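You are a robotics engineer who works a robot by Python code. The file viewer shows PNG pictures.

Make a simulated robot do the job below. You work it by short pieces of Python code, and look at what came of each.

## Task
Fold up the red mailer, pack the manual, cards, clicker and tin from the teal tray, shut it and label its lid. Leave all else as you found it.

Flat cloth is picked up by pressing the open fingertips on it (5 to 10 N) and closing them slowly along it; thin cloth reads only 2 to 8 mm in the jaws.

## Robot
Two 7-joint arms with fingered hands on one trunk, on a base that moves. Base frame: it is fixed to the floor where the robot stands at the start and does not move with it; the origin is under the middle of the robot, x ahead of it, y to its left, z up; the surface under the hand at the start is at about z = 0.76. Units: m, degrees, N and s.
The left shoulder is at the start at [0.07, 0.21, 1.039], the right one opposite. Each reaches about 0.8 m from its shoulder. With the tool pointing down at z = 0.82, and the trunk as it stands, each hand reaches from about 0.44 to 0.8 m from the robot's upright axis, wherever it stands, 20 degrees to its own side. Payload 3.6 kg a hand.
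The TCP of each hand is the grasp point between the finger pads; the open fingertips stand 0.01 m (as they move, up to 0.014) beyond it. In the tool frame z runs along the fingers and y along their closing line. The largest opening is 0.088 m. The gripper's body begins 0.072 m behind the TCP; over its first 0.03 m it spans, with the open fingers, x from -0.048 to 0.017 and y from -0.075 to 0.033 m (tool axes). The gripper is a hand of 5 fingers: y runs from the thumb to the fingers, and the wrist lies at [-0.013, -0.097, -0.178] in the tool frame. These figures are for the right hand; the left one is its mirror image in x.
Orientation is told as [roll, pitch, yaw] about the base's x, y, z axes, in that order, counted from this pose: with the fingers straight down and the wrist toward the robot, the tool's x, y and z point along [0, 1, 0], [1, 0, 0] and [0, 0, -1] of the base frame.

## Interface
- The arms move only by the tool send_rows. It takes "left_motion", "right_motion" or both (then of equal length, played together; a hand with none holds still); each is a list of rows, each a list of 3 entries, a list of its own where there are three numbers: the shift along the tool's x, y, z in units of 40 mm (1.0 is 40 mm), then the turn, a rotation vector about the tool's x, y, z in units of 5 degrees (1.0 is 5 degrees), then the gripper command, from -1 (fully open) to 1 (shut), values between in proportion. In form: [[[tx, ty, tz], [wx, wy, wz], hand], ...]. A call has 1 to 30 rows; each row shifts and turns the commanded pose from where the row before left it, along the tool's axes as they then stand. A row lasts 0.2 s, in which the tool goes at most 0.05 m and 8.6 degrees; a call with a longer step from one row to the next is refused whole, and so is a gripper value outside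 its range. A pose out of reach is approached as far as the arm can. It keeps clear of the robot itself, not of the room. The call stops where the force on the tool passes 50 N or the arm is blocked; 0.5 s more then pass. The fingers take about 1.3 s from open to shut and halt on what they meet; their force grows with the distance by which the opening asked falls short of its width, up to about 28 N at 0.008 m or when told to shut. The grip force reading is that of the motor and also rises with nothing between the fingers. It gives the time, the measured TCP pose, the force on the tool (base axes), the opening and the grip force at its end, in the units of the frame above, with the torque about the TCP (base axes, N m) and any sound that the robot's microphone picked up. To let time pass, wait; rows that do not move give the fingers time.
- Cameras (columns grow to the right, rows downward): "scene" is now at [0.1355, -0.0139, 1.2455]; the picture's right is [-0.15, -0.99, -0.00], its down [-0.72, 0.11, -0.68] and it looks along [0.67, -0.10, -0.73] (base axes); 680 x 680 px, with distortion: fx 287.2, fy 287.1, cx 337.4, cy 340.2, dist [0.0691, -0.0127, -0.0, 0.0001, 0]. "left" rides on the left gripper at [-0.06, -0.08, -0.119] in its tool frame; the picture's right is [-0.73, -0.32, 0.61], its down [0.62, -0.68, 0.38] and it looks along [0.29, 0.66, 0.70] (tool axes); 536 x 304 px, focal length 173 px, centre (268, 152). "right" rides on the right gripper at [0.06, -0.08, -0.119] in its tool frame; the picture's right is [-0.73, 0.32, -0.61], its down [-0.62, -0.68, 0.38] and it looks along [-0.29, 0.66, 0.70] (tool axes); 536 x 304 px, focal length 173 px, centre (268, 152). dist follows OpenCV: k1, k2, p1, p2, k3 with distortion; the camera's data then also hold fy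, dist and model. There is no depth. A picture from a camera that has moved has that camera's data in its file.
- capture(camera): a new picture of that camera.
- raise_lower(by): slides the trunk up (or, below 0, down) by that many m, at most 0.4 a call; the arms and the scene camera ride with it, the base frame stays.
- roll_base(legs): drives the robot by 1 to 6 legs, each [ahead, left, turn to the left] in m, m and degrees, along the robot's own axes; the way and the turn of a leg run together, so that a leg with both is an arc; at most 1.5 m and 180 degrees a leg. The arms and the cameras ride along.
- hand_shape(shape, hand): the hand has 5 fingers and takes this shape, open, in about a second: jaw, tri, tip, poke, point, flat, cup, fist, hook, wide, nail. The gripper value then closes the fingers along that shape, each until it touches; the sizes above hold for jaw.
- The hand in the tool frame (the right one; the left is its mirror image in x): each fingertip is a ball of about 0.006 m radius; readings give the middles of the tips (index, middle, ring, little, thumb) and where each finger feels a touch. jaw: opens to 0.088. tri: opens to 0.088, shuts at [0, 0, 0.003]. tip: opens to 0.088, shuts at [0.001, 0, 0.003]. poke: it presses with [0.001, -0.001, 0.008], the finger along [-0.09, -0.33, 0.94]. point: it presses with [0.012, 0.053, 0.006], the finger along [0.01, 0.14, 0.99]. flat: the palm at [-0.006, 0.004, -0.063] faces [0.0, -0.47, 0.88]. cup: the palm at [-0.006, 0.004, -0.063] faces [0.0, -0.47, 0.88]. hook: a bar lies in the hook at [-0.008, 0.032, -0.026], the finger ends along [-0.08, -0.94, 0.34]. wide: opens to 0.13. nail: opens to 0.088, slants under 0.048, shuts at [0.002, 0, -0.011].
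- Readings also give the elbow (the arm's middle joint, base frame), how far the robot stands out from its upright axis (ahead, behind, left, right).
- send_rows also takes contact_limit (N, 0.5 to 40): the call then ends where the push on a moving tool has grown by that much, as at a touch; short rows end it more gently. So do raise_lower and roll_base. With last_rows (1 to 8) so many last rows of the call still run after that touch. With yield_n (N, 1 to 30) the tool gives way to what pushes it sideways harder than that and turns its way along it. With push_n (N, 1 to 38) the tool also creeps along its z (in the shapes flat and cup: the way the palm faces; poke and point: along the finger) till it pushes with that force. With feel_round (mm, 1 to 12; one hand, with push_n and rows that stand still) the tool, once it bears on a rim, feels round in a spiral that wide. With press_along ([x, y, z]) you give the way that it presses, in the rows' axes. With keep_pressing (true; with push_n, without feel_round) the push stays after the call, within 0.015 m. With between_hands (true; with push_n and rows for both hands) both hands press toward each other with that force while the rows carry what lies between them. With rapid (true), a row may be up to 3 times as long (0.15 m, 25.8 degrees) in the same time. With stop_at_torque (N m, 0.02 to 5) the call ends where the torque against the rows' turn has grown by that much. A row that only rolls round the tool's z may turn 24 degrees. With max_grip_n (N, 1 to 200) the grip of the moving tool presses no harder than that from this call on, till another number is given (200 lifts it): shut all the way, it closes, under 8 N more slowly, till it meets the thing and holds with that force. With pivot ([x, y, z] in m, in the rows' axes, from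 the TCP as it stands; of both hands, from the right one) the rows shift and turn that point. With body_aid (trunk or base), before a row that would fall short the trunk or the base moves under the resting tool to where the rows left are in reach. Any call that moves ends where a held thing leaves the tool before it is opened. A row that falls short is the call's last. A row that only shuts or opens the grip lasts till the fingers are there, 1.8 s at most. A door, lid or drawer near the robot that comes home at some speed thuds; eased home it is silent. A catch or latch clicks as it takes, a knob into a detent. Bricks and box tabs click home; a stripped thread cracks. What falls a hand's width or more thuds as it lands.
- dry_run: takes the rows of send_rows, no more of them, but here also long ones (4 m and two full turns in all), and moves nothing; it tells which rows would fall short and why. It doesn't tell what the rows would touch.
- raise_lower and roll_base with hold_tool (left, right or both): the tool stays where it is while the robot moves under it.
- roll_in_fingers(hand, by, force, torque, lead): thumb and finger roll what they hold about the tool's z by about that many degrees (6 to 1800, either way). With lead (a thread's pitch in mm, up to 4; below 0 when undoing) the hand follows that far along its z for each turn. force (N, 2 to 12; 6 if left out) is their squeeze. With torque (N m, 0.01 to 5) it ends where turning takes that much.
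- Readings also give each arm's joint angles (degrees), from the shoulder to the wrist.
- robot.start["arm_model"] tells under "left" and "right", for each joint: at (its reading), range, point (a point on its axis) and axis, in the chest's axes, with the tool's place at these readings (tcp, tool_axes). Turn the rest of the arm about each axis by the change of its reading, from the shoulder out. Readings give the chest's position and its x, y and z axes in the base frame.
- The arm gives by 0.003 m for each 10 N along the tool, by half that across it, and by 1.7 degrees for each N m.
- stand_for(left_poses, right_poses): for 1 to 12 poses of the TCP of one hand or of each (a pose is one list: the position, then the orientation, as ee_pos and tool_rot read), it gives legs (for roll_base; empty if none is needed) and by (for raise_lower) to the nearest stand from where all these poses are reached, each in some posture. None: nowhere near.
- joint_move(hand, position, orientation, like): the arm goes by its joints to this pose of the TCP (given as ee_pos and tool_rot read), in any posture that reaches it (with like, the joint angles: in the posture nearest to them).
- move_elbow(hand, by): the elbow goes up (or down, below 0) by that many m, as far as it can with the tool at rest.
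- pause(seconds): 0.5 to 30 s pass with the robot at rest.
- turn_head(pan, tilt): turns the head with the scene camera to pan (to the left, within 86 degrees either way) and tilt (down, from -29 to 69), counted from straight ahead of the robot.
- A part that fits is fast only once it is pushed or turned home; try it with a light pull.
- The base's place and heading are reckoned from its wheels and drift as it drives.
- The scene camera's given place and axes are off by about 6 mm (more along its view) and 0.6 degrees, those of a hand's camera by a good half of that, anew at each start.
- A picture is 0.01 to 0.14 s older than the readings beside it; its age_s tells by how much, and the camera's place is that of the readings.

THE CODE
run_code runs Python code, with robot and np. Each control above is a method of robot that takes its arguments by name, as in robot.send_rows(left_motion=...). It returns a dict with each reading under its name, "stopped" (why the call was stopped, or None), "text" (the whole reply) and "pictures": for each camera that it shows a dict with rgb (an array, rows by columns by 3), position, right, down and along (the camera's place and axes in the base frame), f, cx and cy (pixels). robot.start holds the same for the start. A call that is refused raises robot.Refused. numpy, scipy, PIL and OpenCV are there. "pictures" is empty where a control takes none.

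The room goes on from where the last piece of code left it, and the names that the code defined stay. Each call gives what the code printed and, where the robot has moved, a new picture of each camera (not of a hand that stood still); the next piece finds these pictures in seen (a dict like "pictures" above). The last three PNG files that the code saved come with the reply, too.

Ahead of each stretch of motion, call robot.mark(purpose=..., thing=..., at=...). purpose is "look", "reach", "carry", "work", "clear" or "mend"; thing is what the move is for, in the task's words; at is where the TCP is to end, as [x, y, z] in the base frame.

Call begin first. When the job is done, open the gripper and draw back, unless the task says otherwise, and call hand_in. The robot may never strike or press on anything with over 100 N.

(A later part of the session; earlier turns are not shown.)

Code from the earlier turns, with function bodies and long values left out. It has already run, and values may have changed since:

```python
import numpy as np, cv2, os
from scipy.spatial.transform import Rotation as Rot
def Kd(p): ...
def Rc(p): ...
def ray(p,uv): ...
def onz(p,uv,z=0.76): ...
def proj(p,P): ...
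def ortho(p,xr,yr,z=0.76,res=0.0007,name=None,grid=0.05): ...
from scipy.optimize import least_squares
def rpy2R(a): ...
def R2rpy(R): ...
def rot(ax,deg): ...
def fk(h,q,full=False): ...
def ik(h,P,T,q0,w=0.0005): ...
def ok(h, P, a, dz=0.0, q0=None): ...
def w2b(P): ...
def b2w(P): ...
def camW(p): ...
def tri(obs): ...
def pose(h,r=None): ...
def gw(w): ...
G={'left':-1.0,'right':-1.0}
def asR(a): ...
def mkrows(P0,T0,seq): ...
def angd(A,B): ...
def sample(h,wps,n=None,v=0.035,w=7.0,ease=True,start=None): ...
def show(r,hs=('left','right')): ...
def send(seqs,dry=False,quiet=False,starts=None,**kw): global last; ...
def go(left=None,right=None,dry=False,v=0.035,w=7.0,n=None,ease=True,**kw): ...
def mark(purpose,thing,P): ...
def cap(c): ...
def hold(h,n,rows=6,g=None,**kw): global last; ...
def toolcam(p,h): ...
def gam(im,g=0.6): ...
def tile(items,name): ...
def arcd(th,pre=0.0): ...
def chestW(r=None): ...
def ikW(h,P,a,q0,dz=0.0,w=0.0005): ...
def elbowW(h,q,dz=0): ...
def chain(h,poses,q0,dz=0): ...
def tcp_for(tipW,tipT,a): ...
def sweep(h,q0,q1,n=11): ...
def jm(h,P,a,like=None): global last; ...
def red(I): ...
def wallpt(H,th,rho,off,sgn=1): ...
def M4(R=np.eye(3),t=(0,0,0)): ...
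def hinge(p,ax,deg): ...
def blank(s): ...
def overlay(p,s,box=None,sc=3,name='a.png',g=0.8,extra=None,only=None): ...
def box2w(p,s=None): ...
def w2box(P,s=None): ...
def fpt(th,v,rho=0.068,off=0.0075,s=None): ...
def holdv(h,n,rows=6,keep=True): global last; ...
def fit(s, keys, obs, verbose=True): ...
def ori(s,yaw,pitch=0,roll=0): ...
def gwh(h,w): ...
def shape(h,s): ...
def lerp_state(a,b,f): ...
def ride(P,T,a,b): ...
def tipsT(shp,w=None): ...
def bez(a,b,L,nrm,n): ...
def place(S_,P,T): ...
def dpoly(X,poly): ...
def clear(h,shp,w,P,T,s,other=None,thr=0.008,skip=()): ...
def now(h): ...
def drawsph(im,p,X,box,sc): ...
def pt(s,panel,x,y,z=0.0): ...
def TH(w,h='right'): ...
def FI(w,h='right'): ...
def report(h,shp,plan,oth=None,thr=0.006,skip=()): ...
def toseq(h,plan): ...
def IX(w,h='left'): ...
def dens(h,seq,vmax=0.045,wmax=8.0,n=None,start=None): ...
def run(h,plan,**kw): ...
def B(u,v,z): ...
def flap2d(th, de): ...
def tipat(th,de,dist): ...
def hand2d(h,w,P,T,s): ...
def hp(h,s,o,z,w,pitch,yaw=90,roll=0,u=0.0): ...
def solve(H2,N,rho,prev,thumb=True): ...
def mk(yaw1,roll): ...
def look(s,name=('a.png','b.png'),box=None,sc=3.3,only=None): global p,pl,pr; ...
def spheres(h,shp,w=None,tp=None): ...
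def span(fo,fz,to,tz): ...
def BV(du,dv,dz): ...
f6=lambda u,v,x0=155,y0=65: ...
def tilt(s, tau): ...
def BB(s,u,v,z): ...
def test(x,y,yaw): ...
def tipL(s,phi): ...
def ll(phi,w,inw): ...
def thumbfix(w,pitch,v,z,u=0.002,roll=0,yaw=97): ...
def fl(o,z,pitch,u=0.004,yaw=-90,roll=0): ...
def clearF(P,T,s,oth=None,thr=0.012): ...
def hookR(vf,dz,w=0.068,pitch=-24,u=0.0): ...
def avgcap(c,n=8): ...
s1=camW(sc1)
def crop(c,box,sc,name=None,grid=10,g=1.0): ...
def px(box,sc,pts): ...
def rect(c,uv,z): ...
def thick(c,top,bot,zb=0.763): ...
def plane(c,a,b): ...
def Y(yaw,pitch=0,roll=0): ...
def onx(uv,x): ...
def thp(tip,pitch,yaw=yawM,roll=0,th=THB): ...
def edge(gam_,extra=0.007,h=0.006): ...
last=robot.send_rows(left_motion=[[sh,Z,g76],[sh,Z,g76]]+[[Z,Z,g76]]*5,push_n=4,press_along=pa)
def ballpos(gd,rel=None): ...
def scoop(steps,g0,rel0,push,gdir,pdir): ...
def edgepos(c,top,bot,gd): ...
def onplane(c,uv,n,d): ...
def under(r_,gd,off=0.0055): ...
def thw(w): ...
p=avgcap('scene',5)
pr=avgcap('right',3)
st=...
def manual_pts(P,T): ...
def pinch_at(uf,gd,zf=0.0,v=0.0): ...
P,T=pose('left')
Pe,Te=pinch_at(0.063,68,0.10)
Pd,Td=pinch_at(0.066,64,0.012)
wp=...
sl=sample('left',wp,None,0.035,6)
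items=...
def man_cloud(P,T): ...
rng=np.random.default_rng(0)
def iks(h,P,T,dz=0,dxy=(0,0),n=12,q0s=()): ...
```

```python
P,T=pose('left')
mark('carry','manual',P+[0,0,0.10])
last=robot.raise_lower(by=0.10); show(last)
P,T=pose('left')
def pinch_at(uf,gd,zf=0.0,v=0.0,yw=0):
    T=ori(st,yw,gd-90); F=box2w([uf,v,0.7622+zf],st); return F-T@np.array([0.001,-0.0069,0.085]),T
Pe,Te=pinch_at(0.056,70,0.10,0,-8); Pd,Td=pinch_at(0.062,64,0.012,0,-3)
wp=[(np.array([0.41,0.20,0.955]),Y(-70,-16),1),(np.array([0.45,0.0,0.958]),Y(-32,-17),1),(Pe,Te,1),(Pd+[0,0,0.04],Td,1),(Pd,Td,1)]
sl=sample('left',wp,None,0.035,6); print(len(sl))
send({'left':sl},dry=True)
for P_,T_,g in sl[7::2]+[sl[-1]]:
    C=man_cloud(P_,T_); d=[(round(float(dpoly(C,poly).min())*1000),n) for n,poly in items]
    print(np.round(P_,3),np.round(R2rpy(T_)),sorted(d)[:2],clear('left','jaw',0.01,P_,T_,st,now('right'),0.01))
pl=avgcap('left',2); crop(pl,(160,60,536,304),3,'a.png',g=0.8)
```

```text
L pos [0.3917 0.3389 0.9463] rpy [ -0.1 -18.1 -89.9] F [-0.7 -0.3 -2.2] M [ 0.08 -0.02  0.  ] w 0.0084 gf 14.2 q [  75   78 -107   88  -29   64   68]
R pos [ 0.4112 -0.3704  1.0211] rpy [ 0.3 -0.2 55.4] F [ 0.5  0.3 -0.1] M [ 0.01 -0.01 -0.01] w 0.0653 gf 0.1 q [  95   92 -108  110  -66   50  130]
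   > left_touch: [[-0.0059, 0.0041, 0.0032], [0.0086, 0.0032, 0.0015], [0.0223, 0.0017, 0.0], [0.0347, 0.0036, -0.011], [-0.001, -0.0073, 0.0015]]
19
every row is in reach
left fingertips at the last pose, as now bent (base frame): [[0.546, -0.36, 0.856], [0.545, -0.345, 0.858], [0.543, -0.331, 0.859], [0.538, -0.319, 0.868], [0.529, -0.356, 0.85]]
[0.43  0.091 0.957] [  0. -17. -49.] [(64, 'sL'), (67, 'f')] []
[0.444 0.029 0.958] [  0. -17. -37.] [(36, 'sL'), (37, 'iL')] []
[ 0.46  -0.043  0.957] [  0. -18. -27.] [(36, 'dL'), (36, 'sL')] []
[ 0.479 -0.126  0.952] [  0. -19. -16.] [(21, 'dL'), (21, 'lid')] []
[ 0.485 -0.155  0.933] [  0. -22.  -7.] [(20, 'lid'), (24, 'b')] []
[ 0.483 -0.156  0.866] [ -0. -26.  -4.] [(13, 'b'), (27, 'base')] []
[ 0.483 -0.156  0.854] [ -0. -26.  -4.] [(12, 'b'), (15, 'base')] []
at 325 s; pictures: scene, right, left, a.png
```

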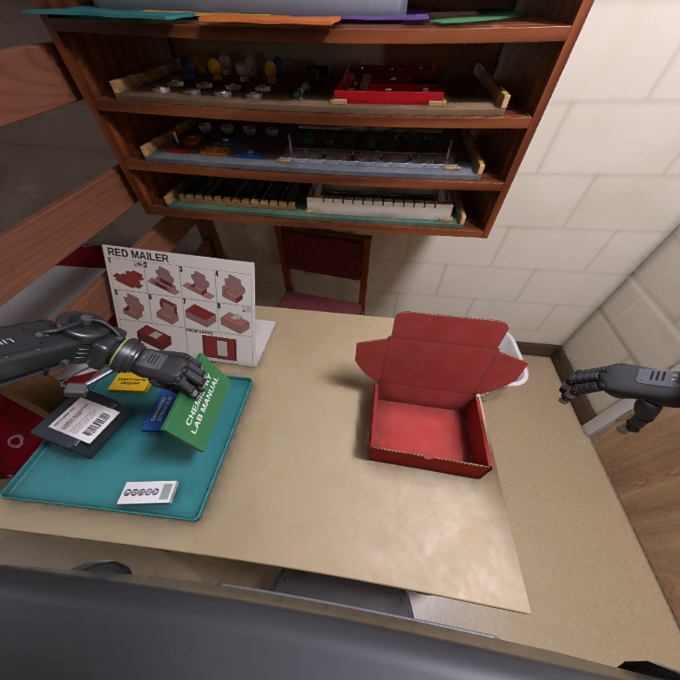

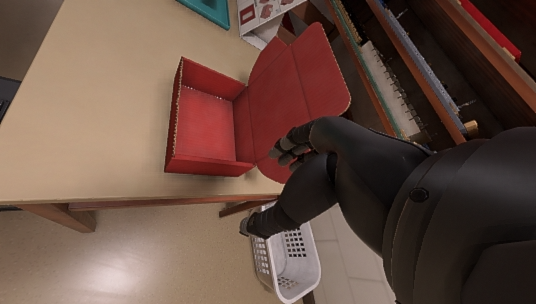

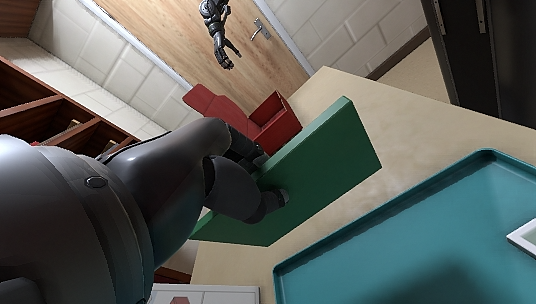

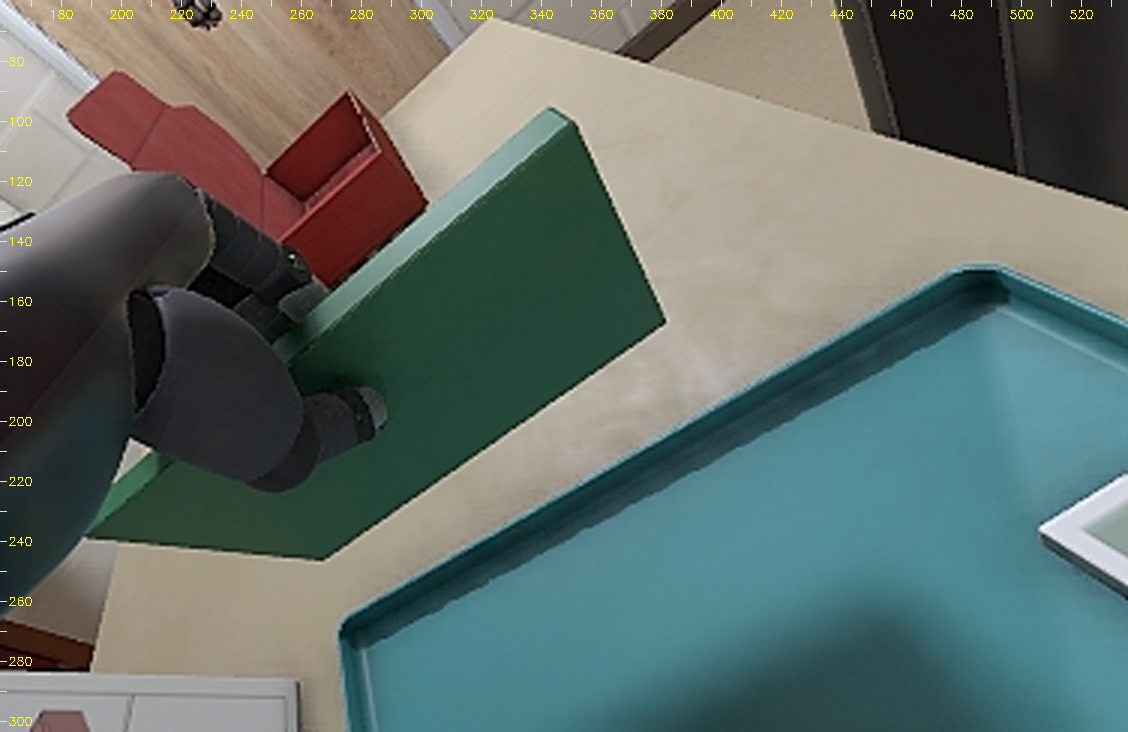

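```python
def pnp(c,uv,obj,R0,t0):
    def f(x):
        Rr=Rot.from_rotvec(x[:3]).as_matrix()@R0
        return (proj(c,obj@Rr.T+x[3:])-np.array(uv)).ravel()
    s=least_squares(f,np.r_[0,0,0,t0]); return Rot.from_rotvec(s.x[:3]).as_matrix()@R0,s.x[3:],np.round(s.fun,1)
P,T=pose('left')
obj=np.array([[-0.084,0,-0.114],[-0.084,0,0],[0.084,0,0],[0.084,0,-0.114]])
Rm_,tm_,res=pnp(pl,px((160,60),3,[(577,121),(666,322),(324,561),(85,537)]),obj,T,P+T@np.array([0,-0.007,0.085]))
print('foot in tool',T.T@(tm_-P),'rot',np.degrees(Rot.from_matrix(T.T@Rm_).as_rotvec()),res)
mark('carry','manual',Pd)
r=send({'left':sl})
look(st)
```

```text
foot in tool [ 0.0014 -0.0127  0.0874] rot [ 2.6303  1.5051 -2.4205] [ 0.  -0.  -0.   0.1  0.1 -0.  -0.   0. ]
L pos [ 0.485  -0.1559  0.8539] rpy [ -0.3 -25.9  -3.8] F [ 0.3 -1.1 -1. ] M [ 0.06  0.   -0.03] w 0.0084 gf 14.4 q [  68  -15 -128   73   12  -79  125]
   > left_touch: [[-0.0059, 0.0039, 0.0031], [0.0087, 0.0032, 0.0014], [0.0228, 0.0021, -0.0004], [0.0364, 0.0022, -0.0104], [0.0002, -0.0071, 0.0023]]
   > left joints allow a turn about the tool's z of: [160.0, 0.0]
at 330 s; pictures: scene, left, a.png, b.png
```

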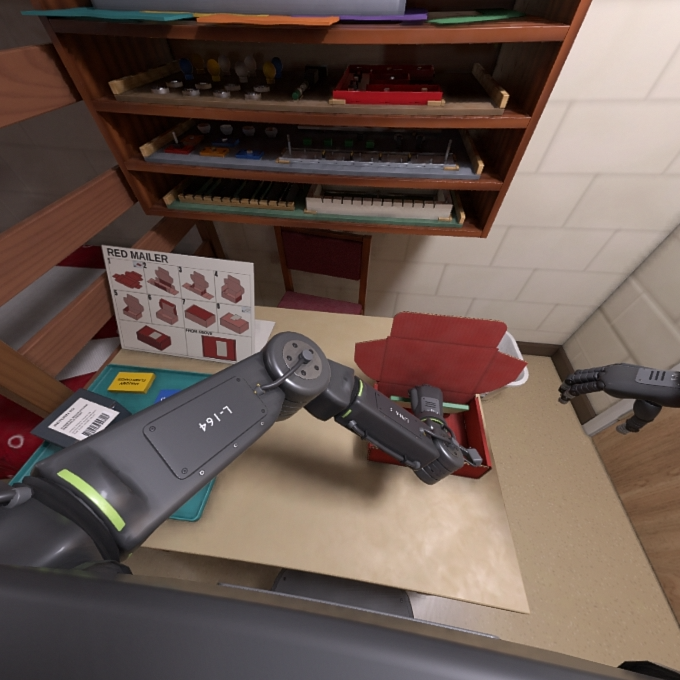

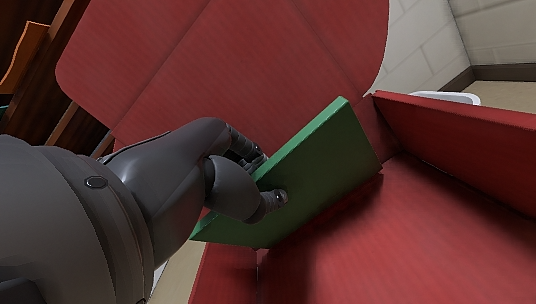

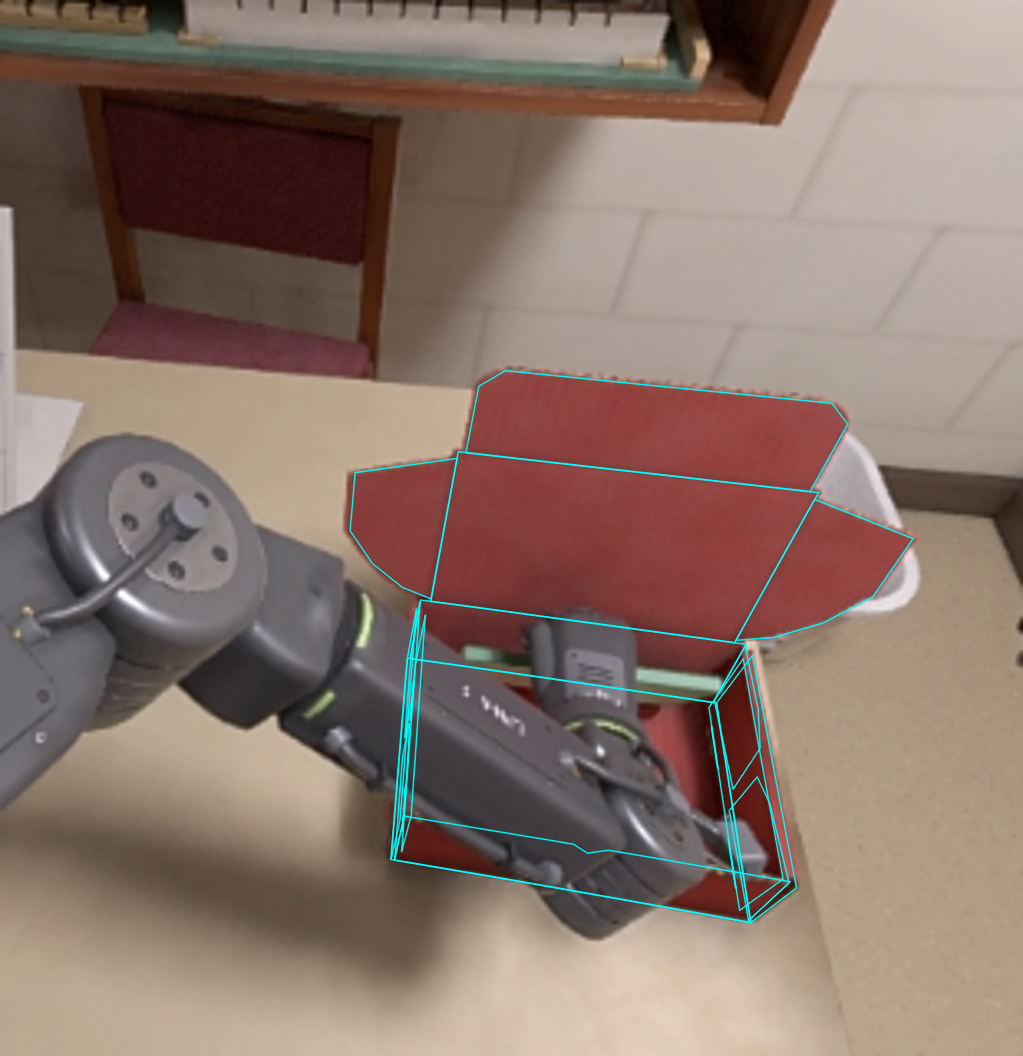

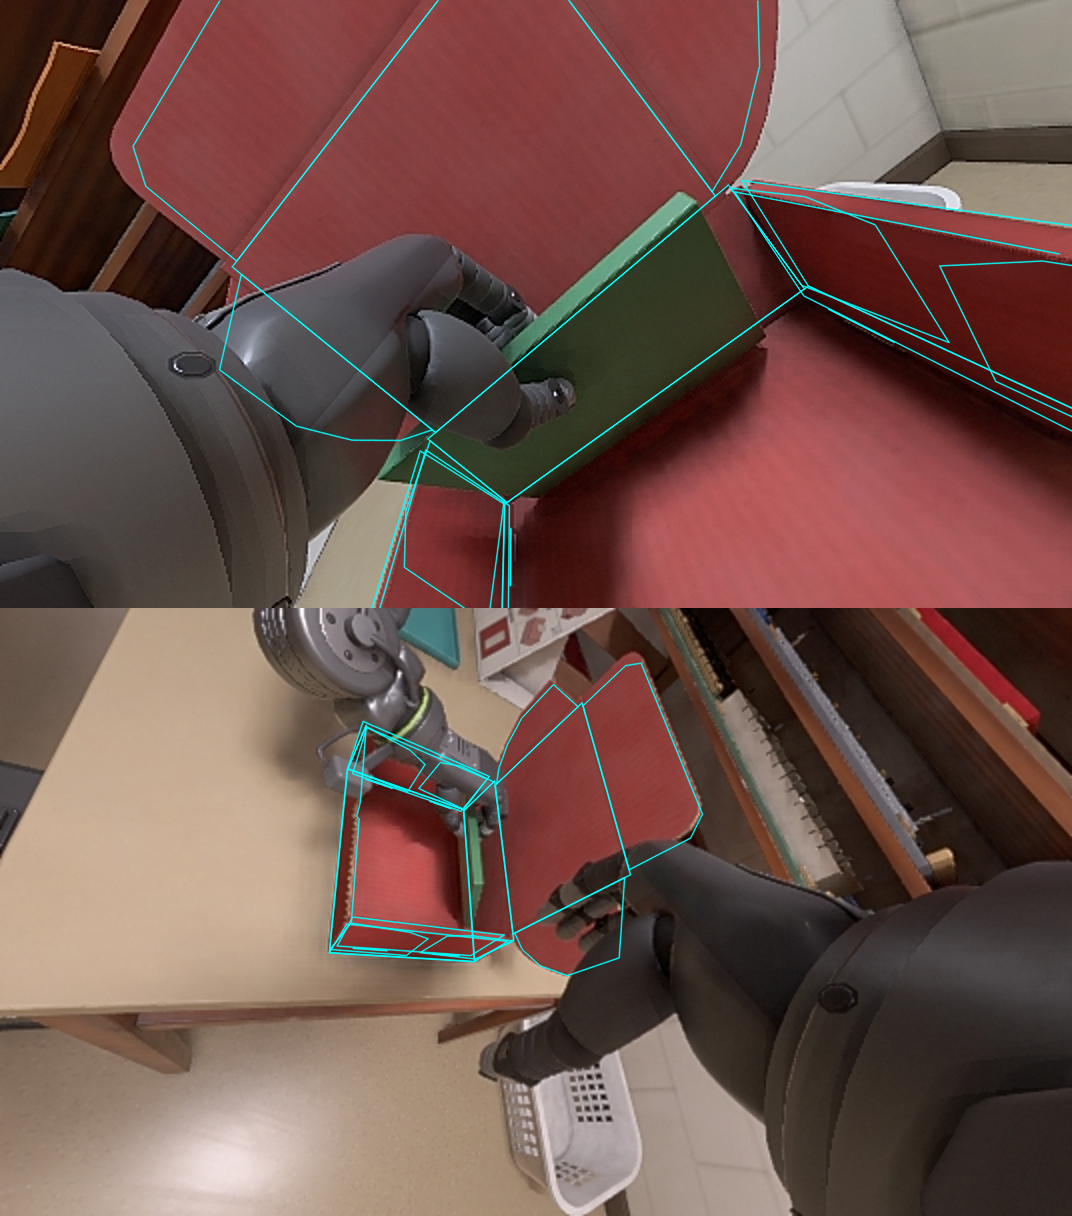

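```python
P,T=pose('left')
UF=0.0695; ZF=0.7622
def underB(r_,gd,off=0.0055):
    g=np.radians(gd); return box2w([UF-r_*np.cos(g)-off*np.sin(g),0.0,ZF+r_*np.sin(g)-off*np.cos(g)],st)
def thB(ball,pit,w,yw=-3): 
    T_=ori(st,yw,pit); return np.array(ball)-T_@thw(w),T_,w
Fp=P+T@np.array([0.0014,-0.0127,0.0874]); print('foot now',w2box(Fp,st))
P1=P+BV(UF-w2box(Fp,st)[0],-w2box(Fp,st)[1],ZF+0.0005-Fp[2])
ball1=P1+T@np.array([0,-0.0117,0.001]); print('ball at set-down',w2box(ball1,st),w2box(underB(0.0865,61.5,0.0045),st))
lay=[thB(underB(0.088,59),-26,0.028),thB(underB(0.094,50),-26,0.044),thB(underB(0.100,39),-24,0.054),thB(underB(0.104,28),-19,0.060),thB(underB(0.106,18),-14,0.066),thB(underB(0.109,11),-10.5,0.072),thB(box2w([UF-0.116,0,ZF+0.0105],st),-9,0.074),thB(box2w([UF-0.123,0,ZF+0.0095],st),-8.5,0.074)]
def restang(P_,T_,w):
    S_,N=spheres('left','jaw',w); X=place(S_,P_,T_); Xb=np.array([w2box(x[:3],st) for x in X]); th=[i for i,n in enumerate(N) if n.startswith('th')]; fi=[i for i,n in enumerate(N) if n.startswith('f') and n!='flange' or n=='palm']
    def dist(gd,idx):
        g=np.radians(gd); a_=(UF-Xb[idx,0])*np.cos(g)+(Xb[idx,2]-ZF)*np.sin(g); n_=-(UF-Xb[idx,0])*np.sin(g)+(Xb[idx,2]-ZF)*np.cos(g)
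        return (np.hypot(np.maximum(0,a_-0.114),np.maximum(0,np.maximum(-n_,n_-0.01)))-X[idx,3]).min()
    b_=w2box(P_+T_@thw(w),st); g0=np.degrees(np.arctan2(b_[2]-ZF,UF-b_[0]))
    for gd in np.arange(g0,85,0.5):
        if dist(gd,th)>0: break
    return round(gd,1),round(dist(gd,fi)*1000)
for P_,T_,w in lay: print(np.round(w2box(P_,st),3),w,restang(P_,T_,w),clear('left','jaw',w,P_,T_,st,None,0.006))
seq=[(P1*0.6+P*0.4,T,1.0),(P1,T,1.0)]+dens('left',[(P_,T_,gwh('left',w)) for P_,T_,w in lay],0.02,4,start=(P1,T))
send({'left':seq},dry=True); print(len(seq))
```

```text
foot now [0.0594 0.0005 0.7697]
ball at set-down [0.0327 0.0009 0.8409] [ 0.0243 -0.      0.8361]
[ 0.036 -0.001  0.846] 0.028 (np.float64(59.4), 18) []
[ 0.029 -0.001  0.846] 0.044 (np.float64(50.7), 32) []
[ 0.017 -0.002  0.837] 0.054 (np.float64(40.4), 36) []
[ 0.008 -0.002  0.821] 0.06 (np.float64(30.5), 29) []
[ 0.004 -0.002  0.802] 0.066 (np.float64(23.5), 17) []
[ 0.002 -0.002  0.788] 0.072 (np.float64(18.1), 7) []
[-0.005 -0.002  0.782] 0.074 (np.float64(8.7), 5) ['base:th_10 6']
[-0.011 -0.002  0.781] 0.074 (np.float64(4.4), 5) ['base:th_10 5']
every row is in reach
left fingertips at the last pose, as now bent (base frame): [[0.502, -0.367, 0.781], [0.502, -0.352, 0.782], [0.5, -0.339, 0.784], [0.497, -0.325, 0.794], [0.485, -0.363, 0.78]]
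11
at 330 s; pictures: scene
```

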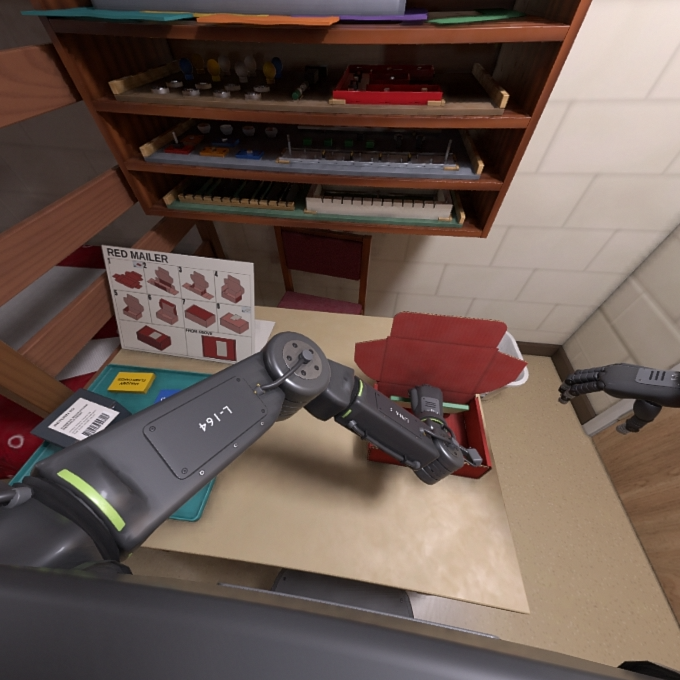

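```python
P1b=P1+BV(-0.003,0,0)
seq=[(P1b*0.6+P*0.4,T,1.0),(P1b,T,1.0),(P1b,T,gwh('left',0.022))]
G_=G['left']; G['left']=gwh('left',0.022)
seq+=dens('left',[(P_,T_,gwh('left',w)) for P_,T_,w in lay],0.012,3,start=(P1b,T))
G['left']=G_
print(len(seq))
mark('carry','manual',seq[-1][0])
r=send({'left':seq})
P,T=pose('left'); tips=P+np.array(last['left_fingertips'])@T.T; print([w2box(t,st) for t in tips])
look(st)
```

```text
13
L pos [ 0.4411 -0.1583  0.7829] rpy [ 0.2 -8.8 -3.8] F [-0.2 -0.1  0.2] M [ 0.01 -0.01  0.01] w 0.073 gf 0.1 q [  49  -10 -107   65    5  -71  102]
   > left joints allow a turn about the tool's z of: [80.0, -10.0]
[array([ 0.0314, -0.0096,  0.7852]), array([0.0314, 0.0046, 0.787 ]), array([0.033 , 0.0194, 0.7888]), array([0.0304, 0.0317, 0.8037]), array([-0.0543, -0.0007,  0.7741])]
at 334 s; pictures: scene, left, a.png, b.png
```

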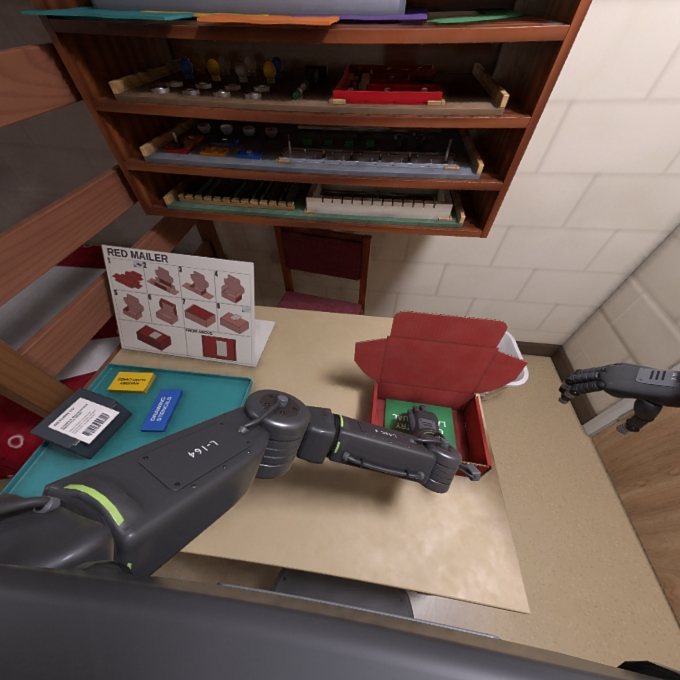

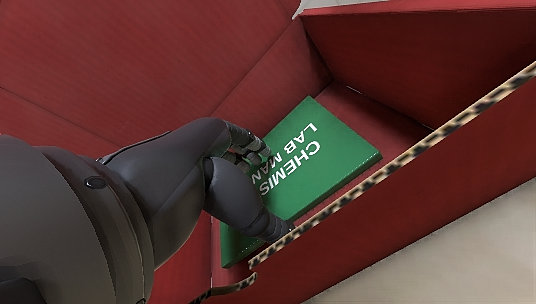

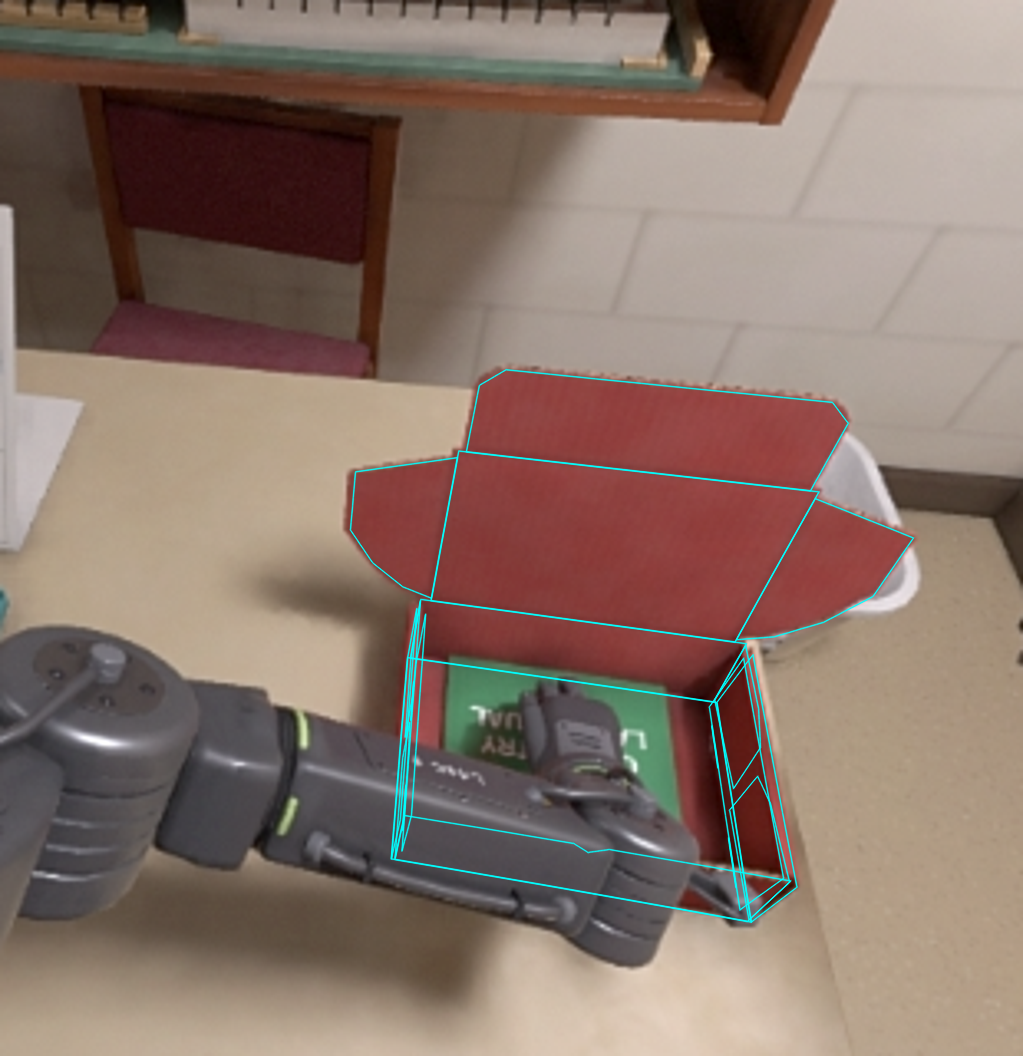

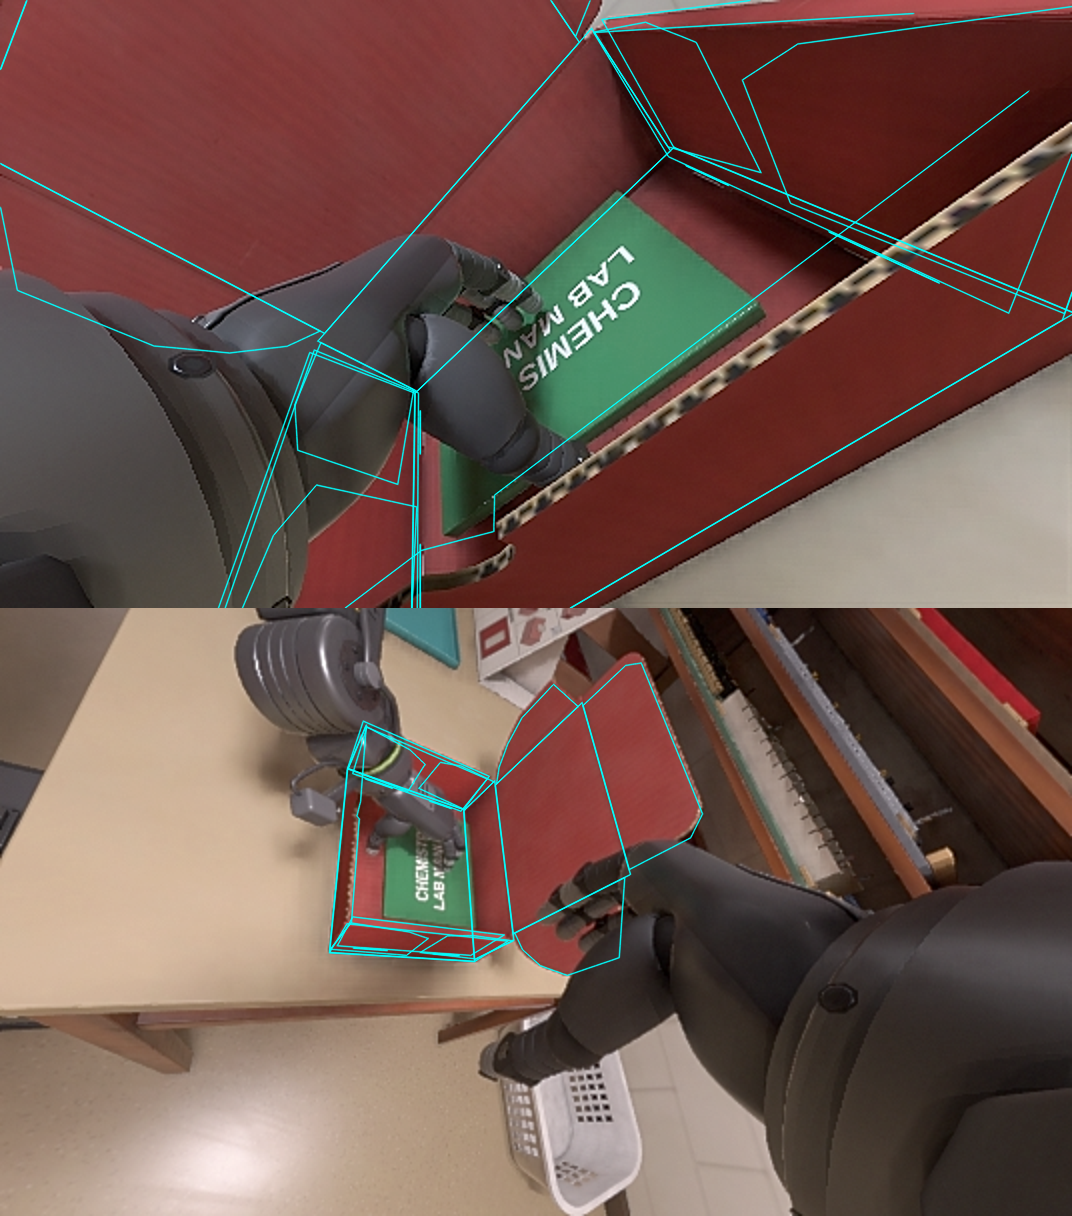

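```python
sc=avgcap('scene',8); scT=sc
crop(sc,(20,350,200,470),7,'a.png',g=0.7)
ortho(sc,(0.26,0.62),(0.42,0.78),z=0.776,res=0.0004,name='b.png',grid=0.02)
ortho(s1,(0.26,0.62),(0.42,0.78),z=0.776,res=0.0004,name='c.png',grid=0.02);
```

```text
at 334 s; pictures: a.png, b.png, c.png
```

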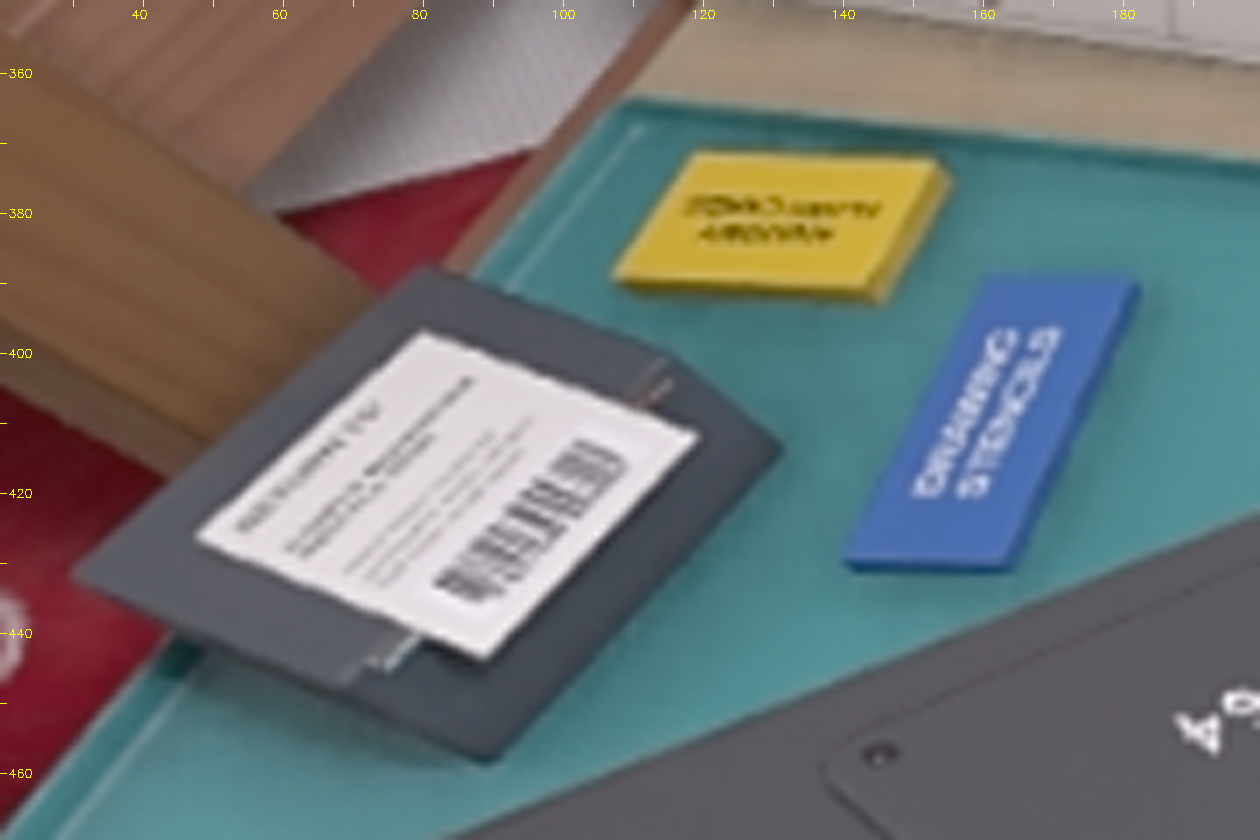

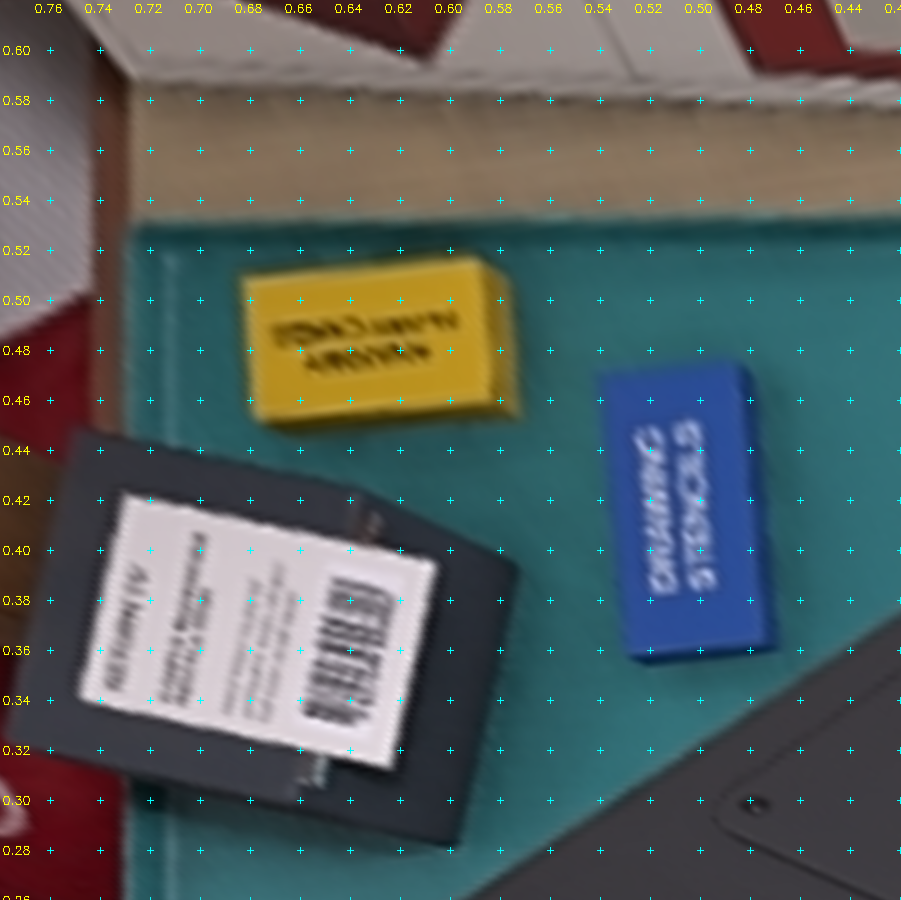

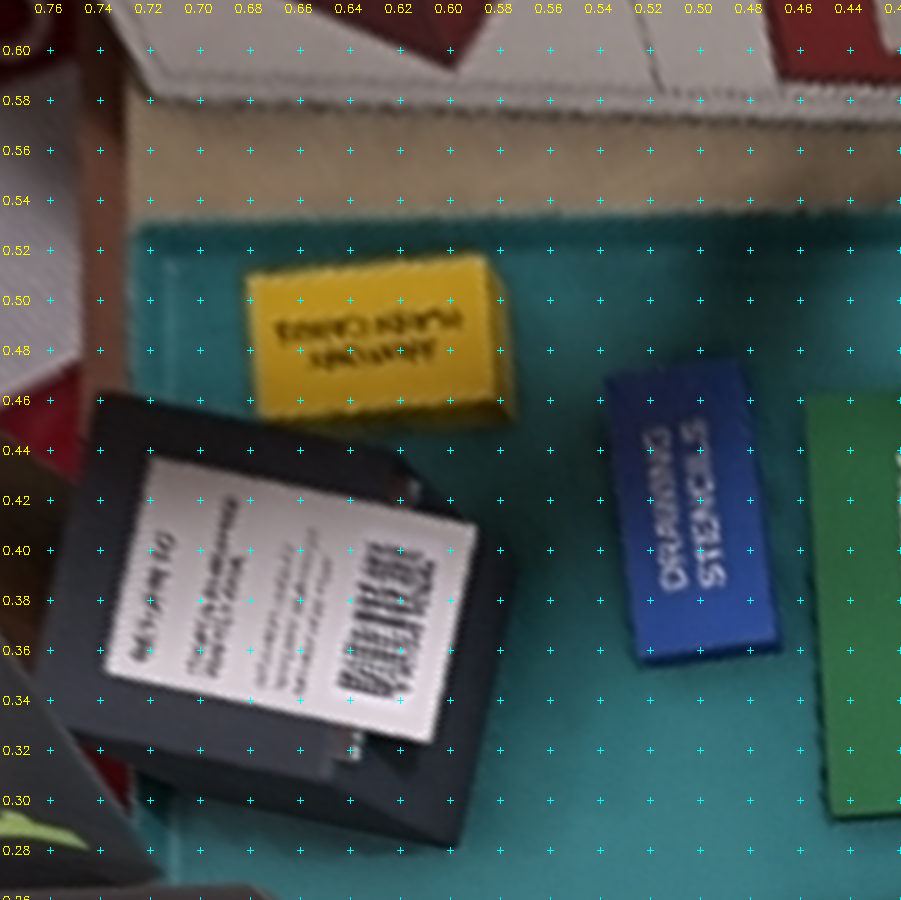

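```python
P,T=pose('left')
CARD=np.array([0.4925,0.632,0.777]); TC=Y(4.5,0,0)
g70=gwh('left',0.070)
wp=[(P+[0.002,0,0.03],T,g70),(P+[0.003,0.005,0.085],Y(-6,-8),g70),(np.array([0.455,-0.04,0.92]),Y(-12,-8),g70),(np.array([0.47,0.25,0.93]),Y(-8,-8),g70),(np.array([0.485,0.54,0.93]),Y(2,-3),g70),(np.array([CARD[0]-0.002,CARD[1],0.925]),TC,g70)]
sl=sample('left',wp,None,0.046,7); print(len(sl))
r=send({'left':sl},dry=True)
for P_,T_,g in sl[:8]: print(np.round(P_,3),clear('left','jaw',0.072,P_,T_,st,None,0.008))
q=chain('left',[(a_,b_) for a_,b_,g in sl[::3]+[sl[-1]]],last['left_joint angles'])
chain('left',[(np.array([CARD[0],CARD[1],0.772]),TC)],q,-0.10)
```

```text
21
every row is in reach
left fingertips at the last pose, as now bent (base frame): [[0.483, 0.432, 0.921], [0.479, 0.446, 0.922], [0.477, 0.461, 0.924], [0.475, 0.472, 0.939], [0.397, 0.419, 0.923]]
[ 0.443 -0.158  0.805] []
[ 0.444 -0.156  0.853] []
[ 0.446 -0.141  0.884] []
[ 0.45  -0.098  0.907] []
[ 0.454 -0.047  0.919] []
[ 0.457 -0.004  0.922] []
[0.46  0.04  0.925] []
[0.462 0.085 0.927] []
[ 0.443 -0.158  0.805] [ 0. -9. -4.] [  51   -9 -106   69    7  -74  101] err 0.000 0.0 elbow [0.3  0.13 1.08]
[ 0.45  -0.098  0.907] [ 0. -8. -9.] [  68    7 -106  100   19  -80  100] err 0.000 0.0 elbow [0.35 0.21 1.15]
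[0.46  0.04  0.925] [  0.  -8. -11.] [  74   33 -110  118   16  -72   97] err 0.000 0.0 elbow [0.33 0.35 1.19]
[0.466 0.177 0.929] [ 0. -8. -9.] [  78   58 -113  124   13  -56   90] err 0.000 0.0 elbow [0.25 0.45 1.22]
[0.473 0.312 0.93 ] [-0. -7. -6.] [  82   76 -117  117   21  -35   76] err 0.000 0.0 elbow [0.16 0.5  1.25]
[0.48  0.448 0.93 ] [-0. -5. -1.] [  88   84 -120   99   53  -21   42] err 0.000 0.0 elbow [0.13 0.51 1.26]
[0.487 0.583 0.928] [-0. -2.  3.] [  72   80 -103   69  114  -23  -22] err 0.000 0.0 elbow [0.14 0.5  1.24]
[0.49  0.632 0.925] [0. 0. 4.] [ 66  74 -95  51 129 -32 -40] err 0.000 0.0 elbow [0.17 0.49 1.22]
[0.492 0.632 0.772] [0. 0. 5.] [ 55  66 -88  38 140 -31 -52] err 0.000 0.0 elbow [0.19 0.47 1.09]
at 334 s; pictures: scene
```

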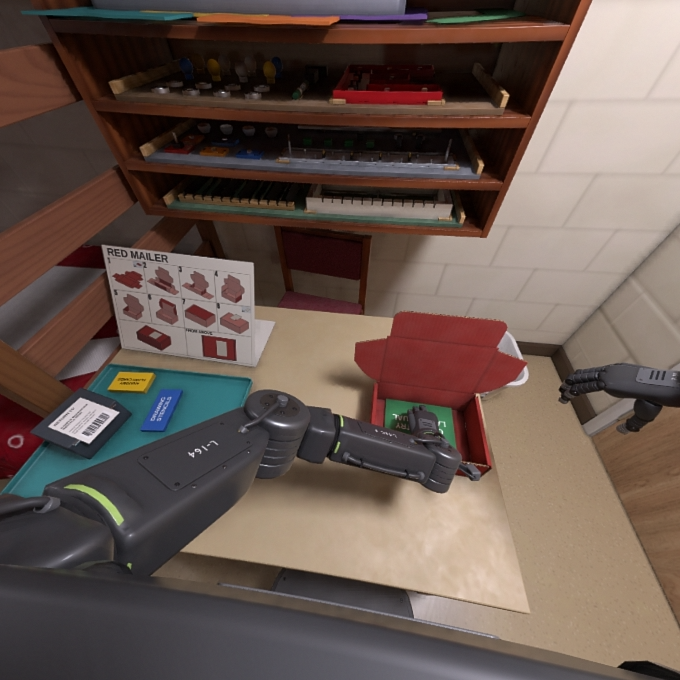

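```python
mark('reach','cards',[CARD[0],CARD[1],0.825])
r=send({'left':sl})
print('elbow',b2w(last['left_elbow']))
if not r['stopped']:
    last=robot.raise_lower(by=-0.10); show(last); print('elbow',b2w(last['left_elbow']))
pl=avgcap('left',3); crop(pl,(160,0,536,304),3,'a.png',g=0.8)
```

```text
Traceback (most recent call last):
  File "code171", line 2, in <module>
    r=send({'left':sl})
  File "code9", line 46, in send
    r=robot.send_rows(**{k:v[i:i+30] for k,v in args.items()},**kw); last=r
Refused: row 5 steps farther than a row can; nothing moved
at 334 s; pictures: scene
```

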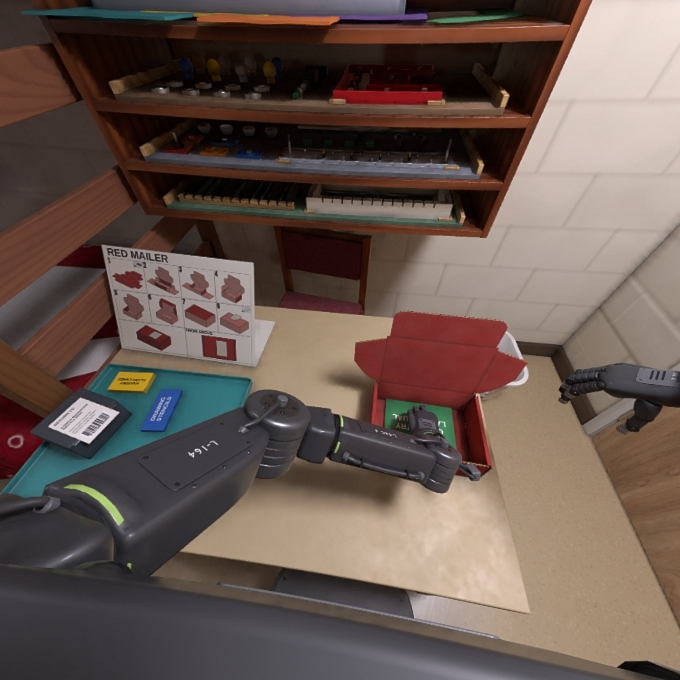

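```python
def path(h,wp,v=0.042,w=7.0,n=None):
    while True:
        s=sample(h,wp,n,v,w); P0,T0=pose(h); Ps=[P0]+[x[0] for x in s]; Ts=[T0]+[x[1] for x in s]
        if max(np.linalg.norm(Ps[i+1]-Ps[i]) for i in range(len(s)))<0.049 and max(angd(Ts[i],Ts[i+1]) for i in range(len(s)))<8.4: return s
        n=len(s)+1
sl=path('left',wp); print(len(sl))
mark('reach','cards',[CARD[0],CARD[1],0.825])
r=send({'left':sl})
print('elbow',b2w(last['left_elbow']))
if not r['stopped']:
    last=robot.raise_lower(by=-0.10); show(last); print('elbow',b2w(last['left_elbow']))
pl=avgcap('left',3); crop(pl,(160,0,536,304),3,'a.png',g=0.8)
```

```text
23
L pos [0.4914 0.6326 0.9252] rpy [-0.3  0.   4.5] F [ 0.4  1.  -0.9] M [ 0.04  0.02 -0.04] w 0.0696 gf 0.1 q [  73   74 -106   52  135  -30  -42]
   > left joints allow a turn about the tool's z of: [20.0, 0.0]
elbow [0.1695 0.4961 1.2356]
L pos [0.4903 0.6309 0.827 ] rpy [-0.2 -0.   4.5] F [ 0.3 -0.2 -0.3] M [0. 0. 0.] w 0.0696 gf 0.0 q [  75   74 -110   52  136  -29  -42]
R pos [ 0.4112 -0.3702  0.9246] rpy [ 0.2 -0.2 55.4] F [-0.  -0.1  0.5] M [-0.   -0.01  0.01] w 0.0653 gf 0.1 q [ 100   92 -112  110  -66   51  130]
elbow [0.1699 0.4977 1.1347]
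at 341 s; pictures: scene, right, left, a.png
```

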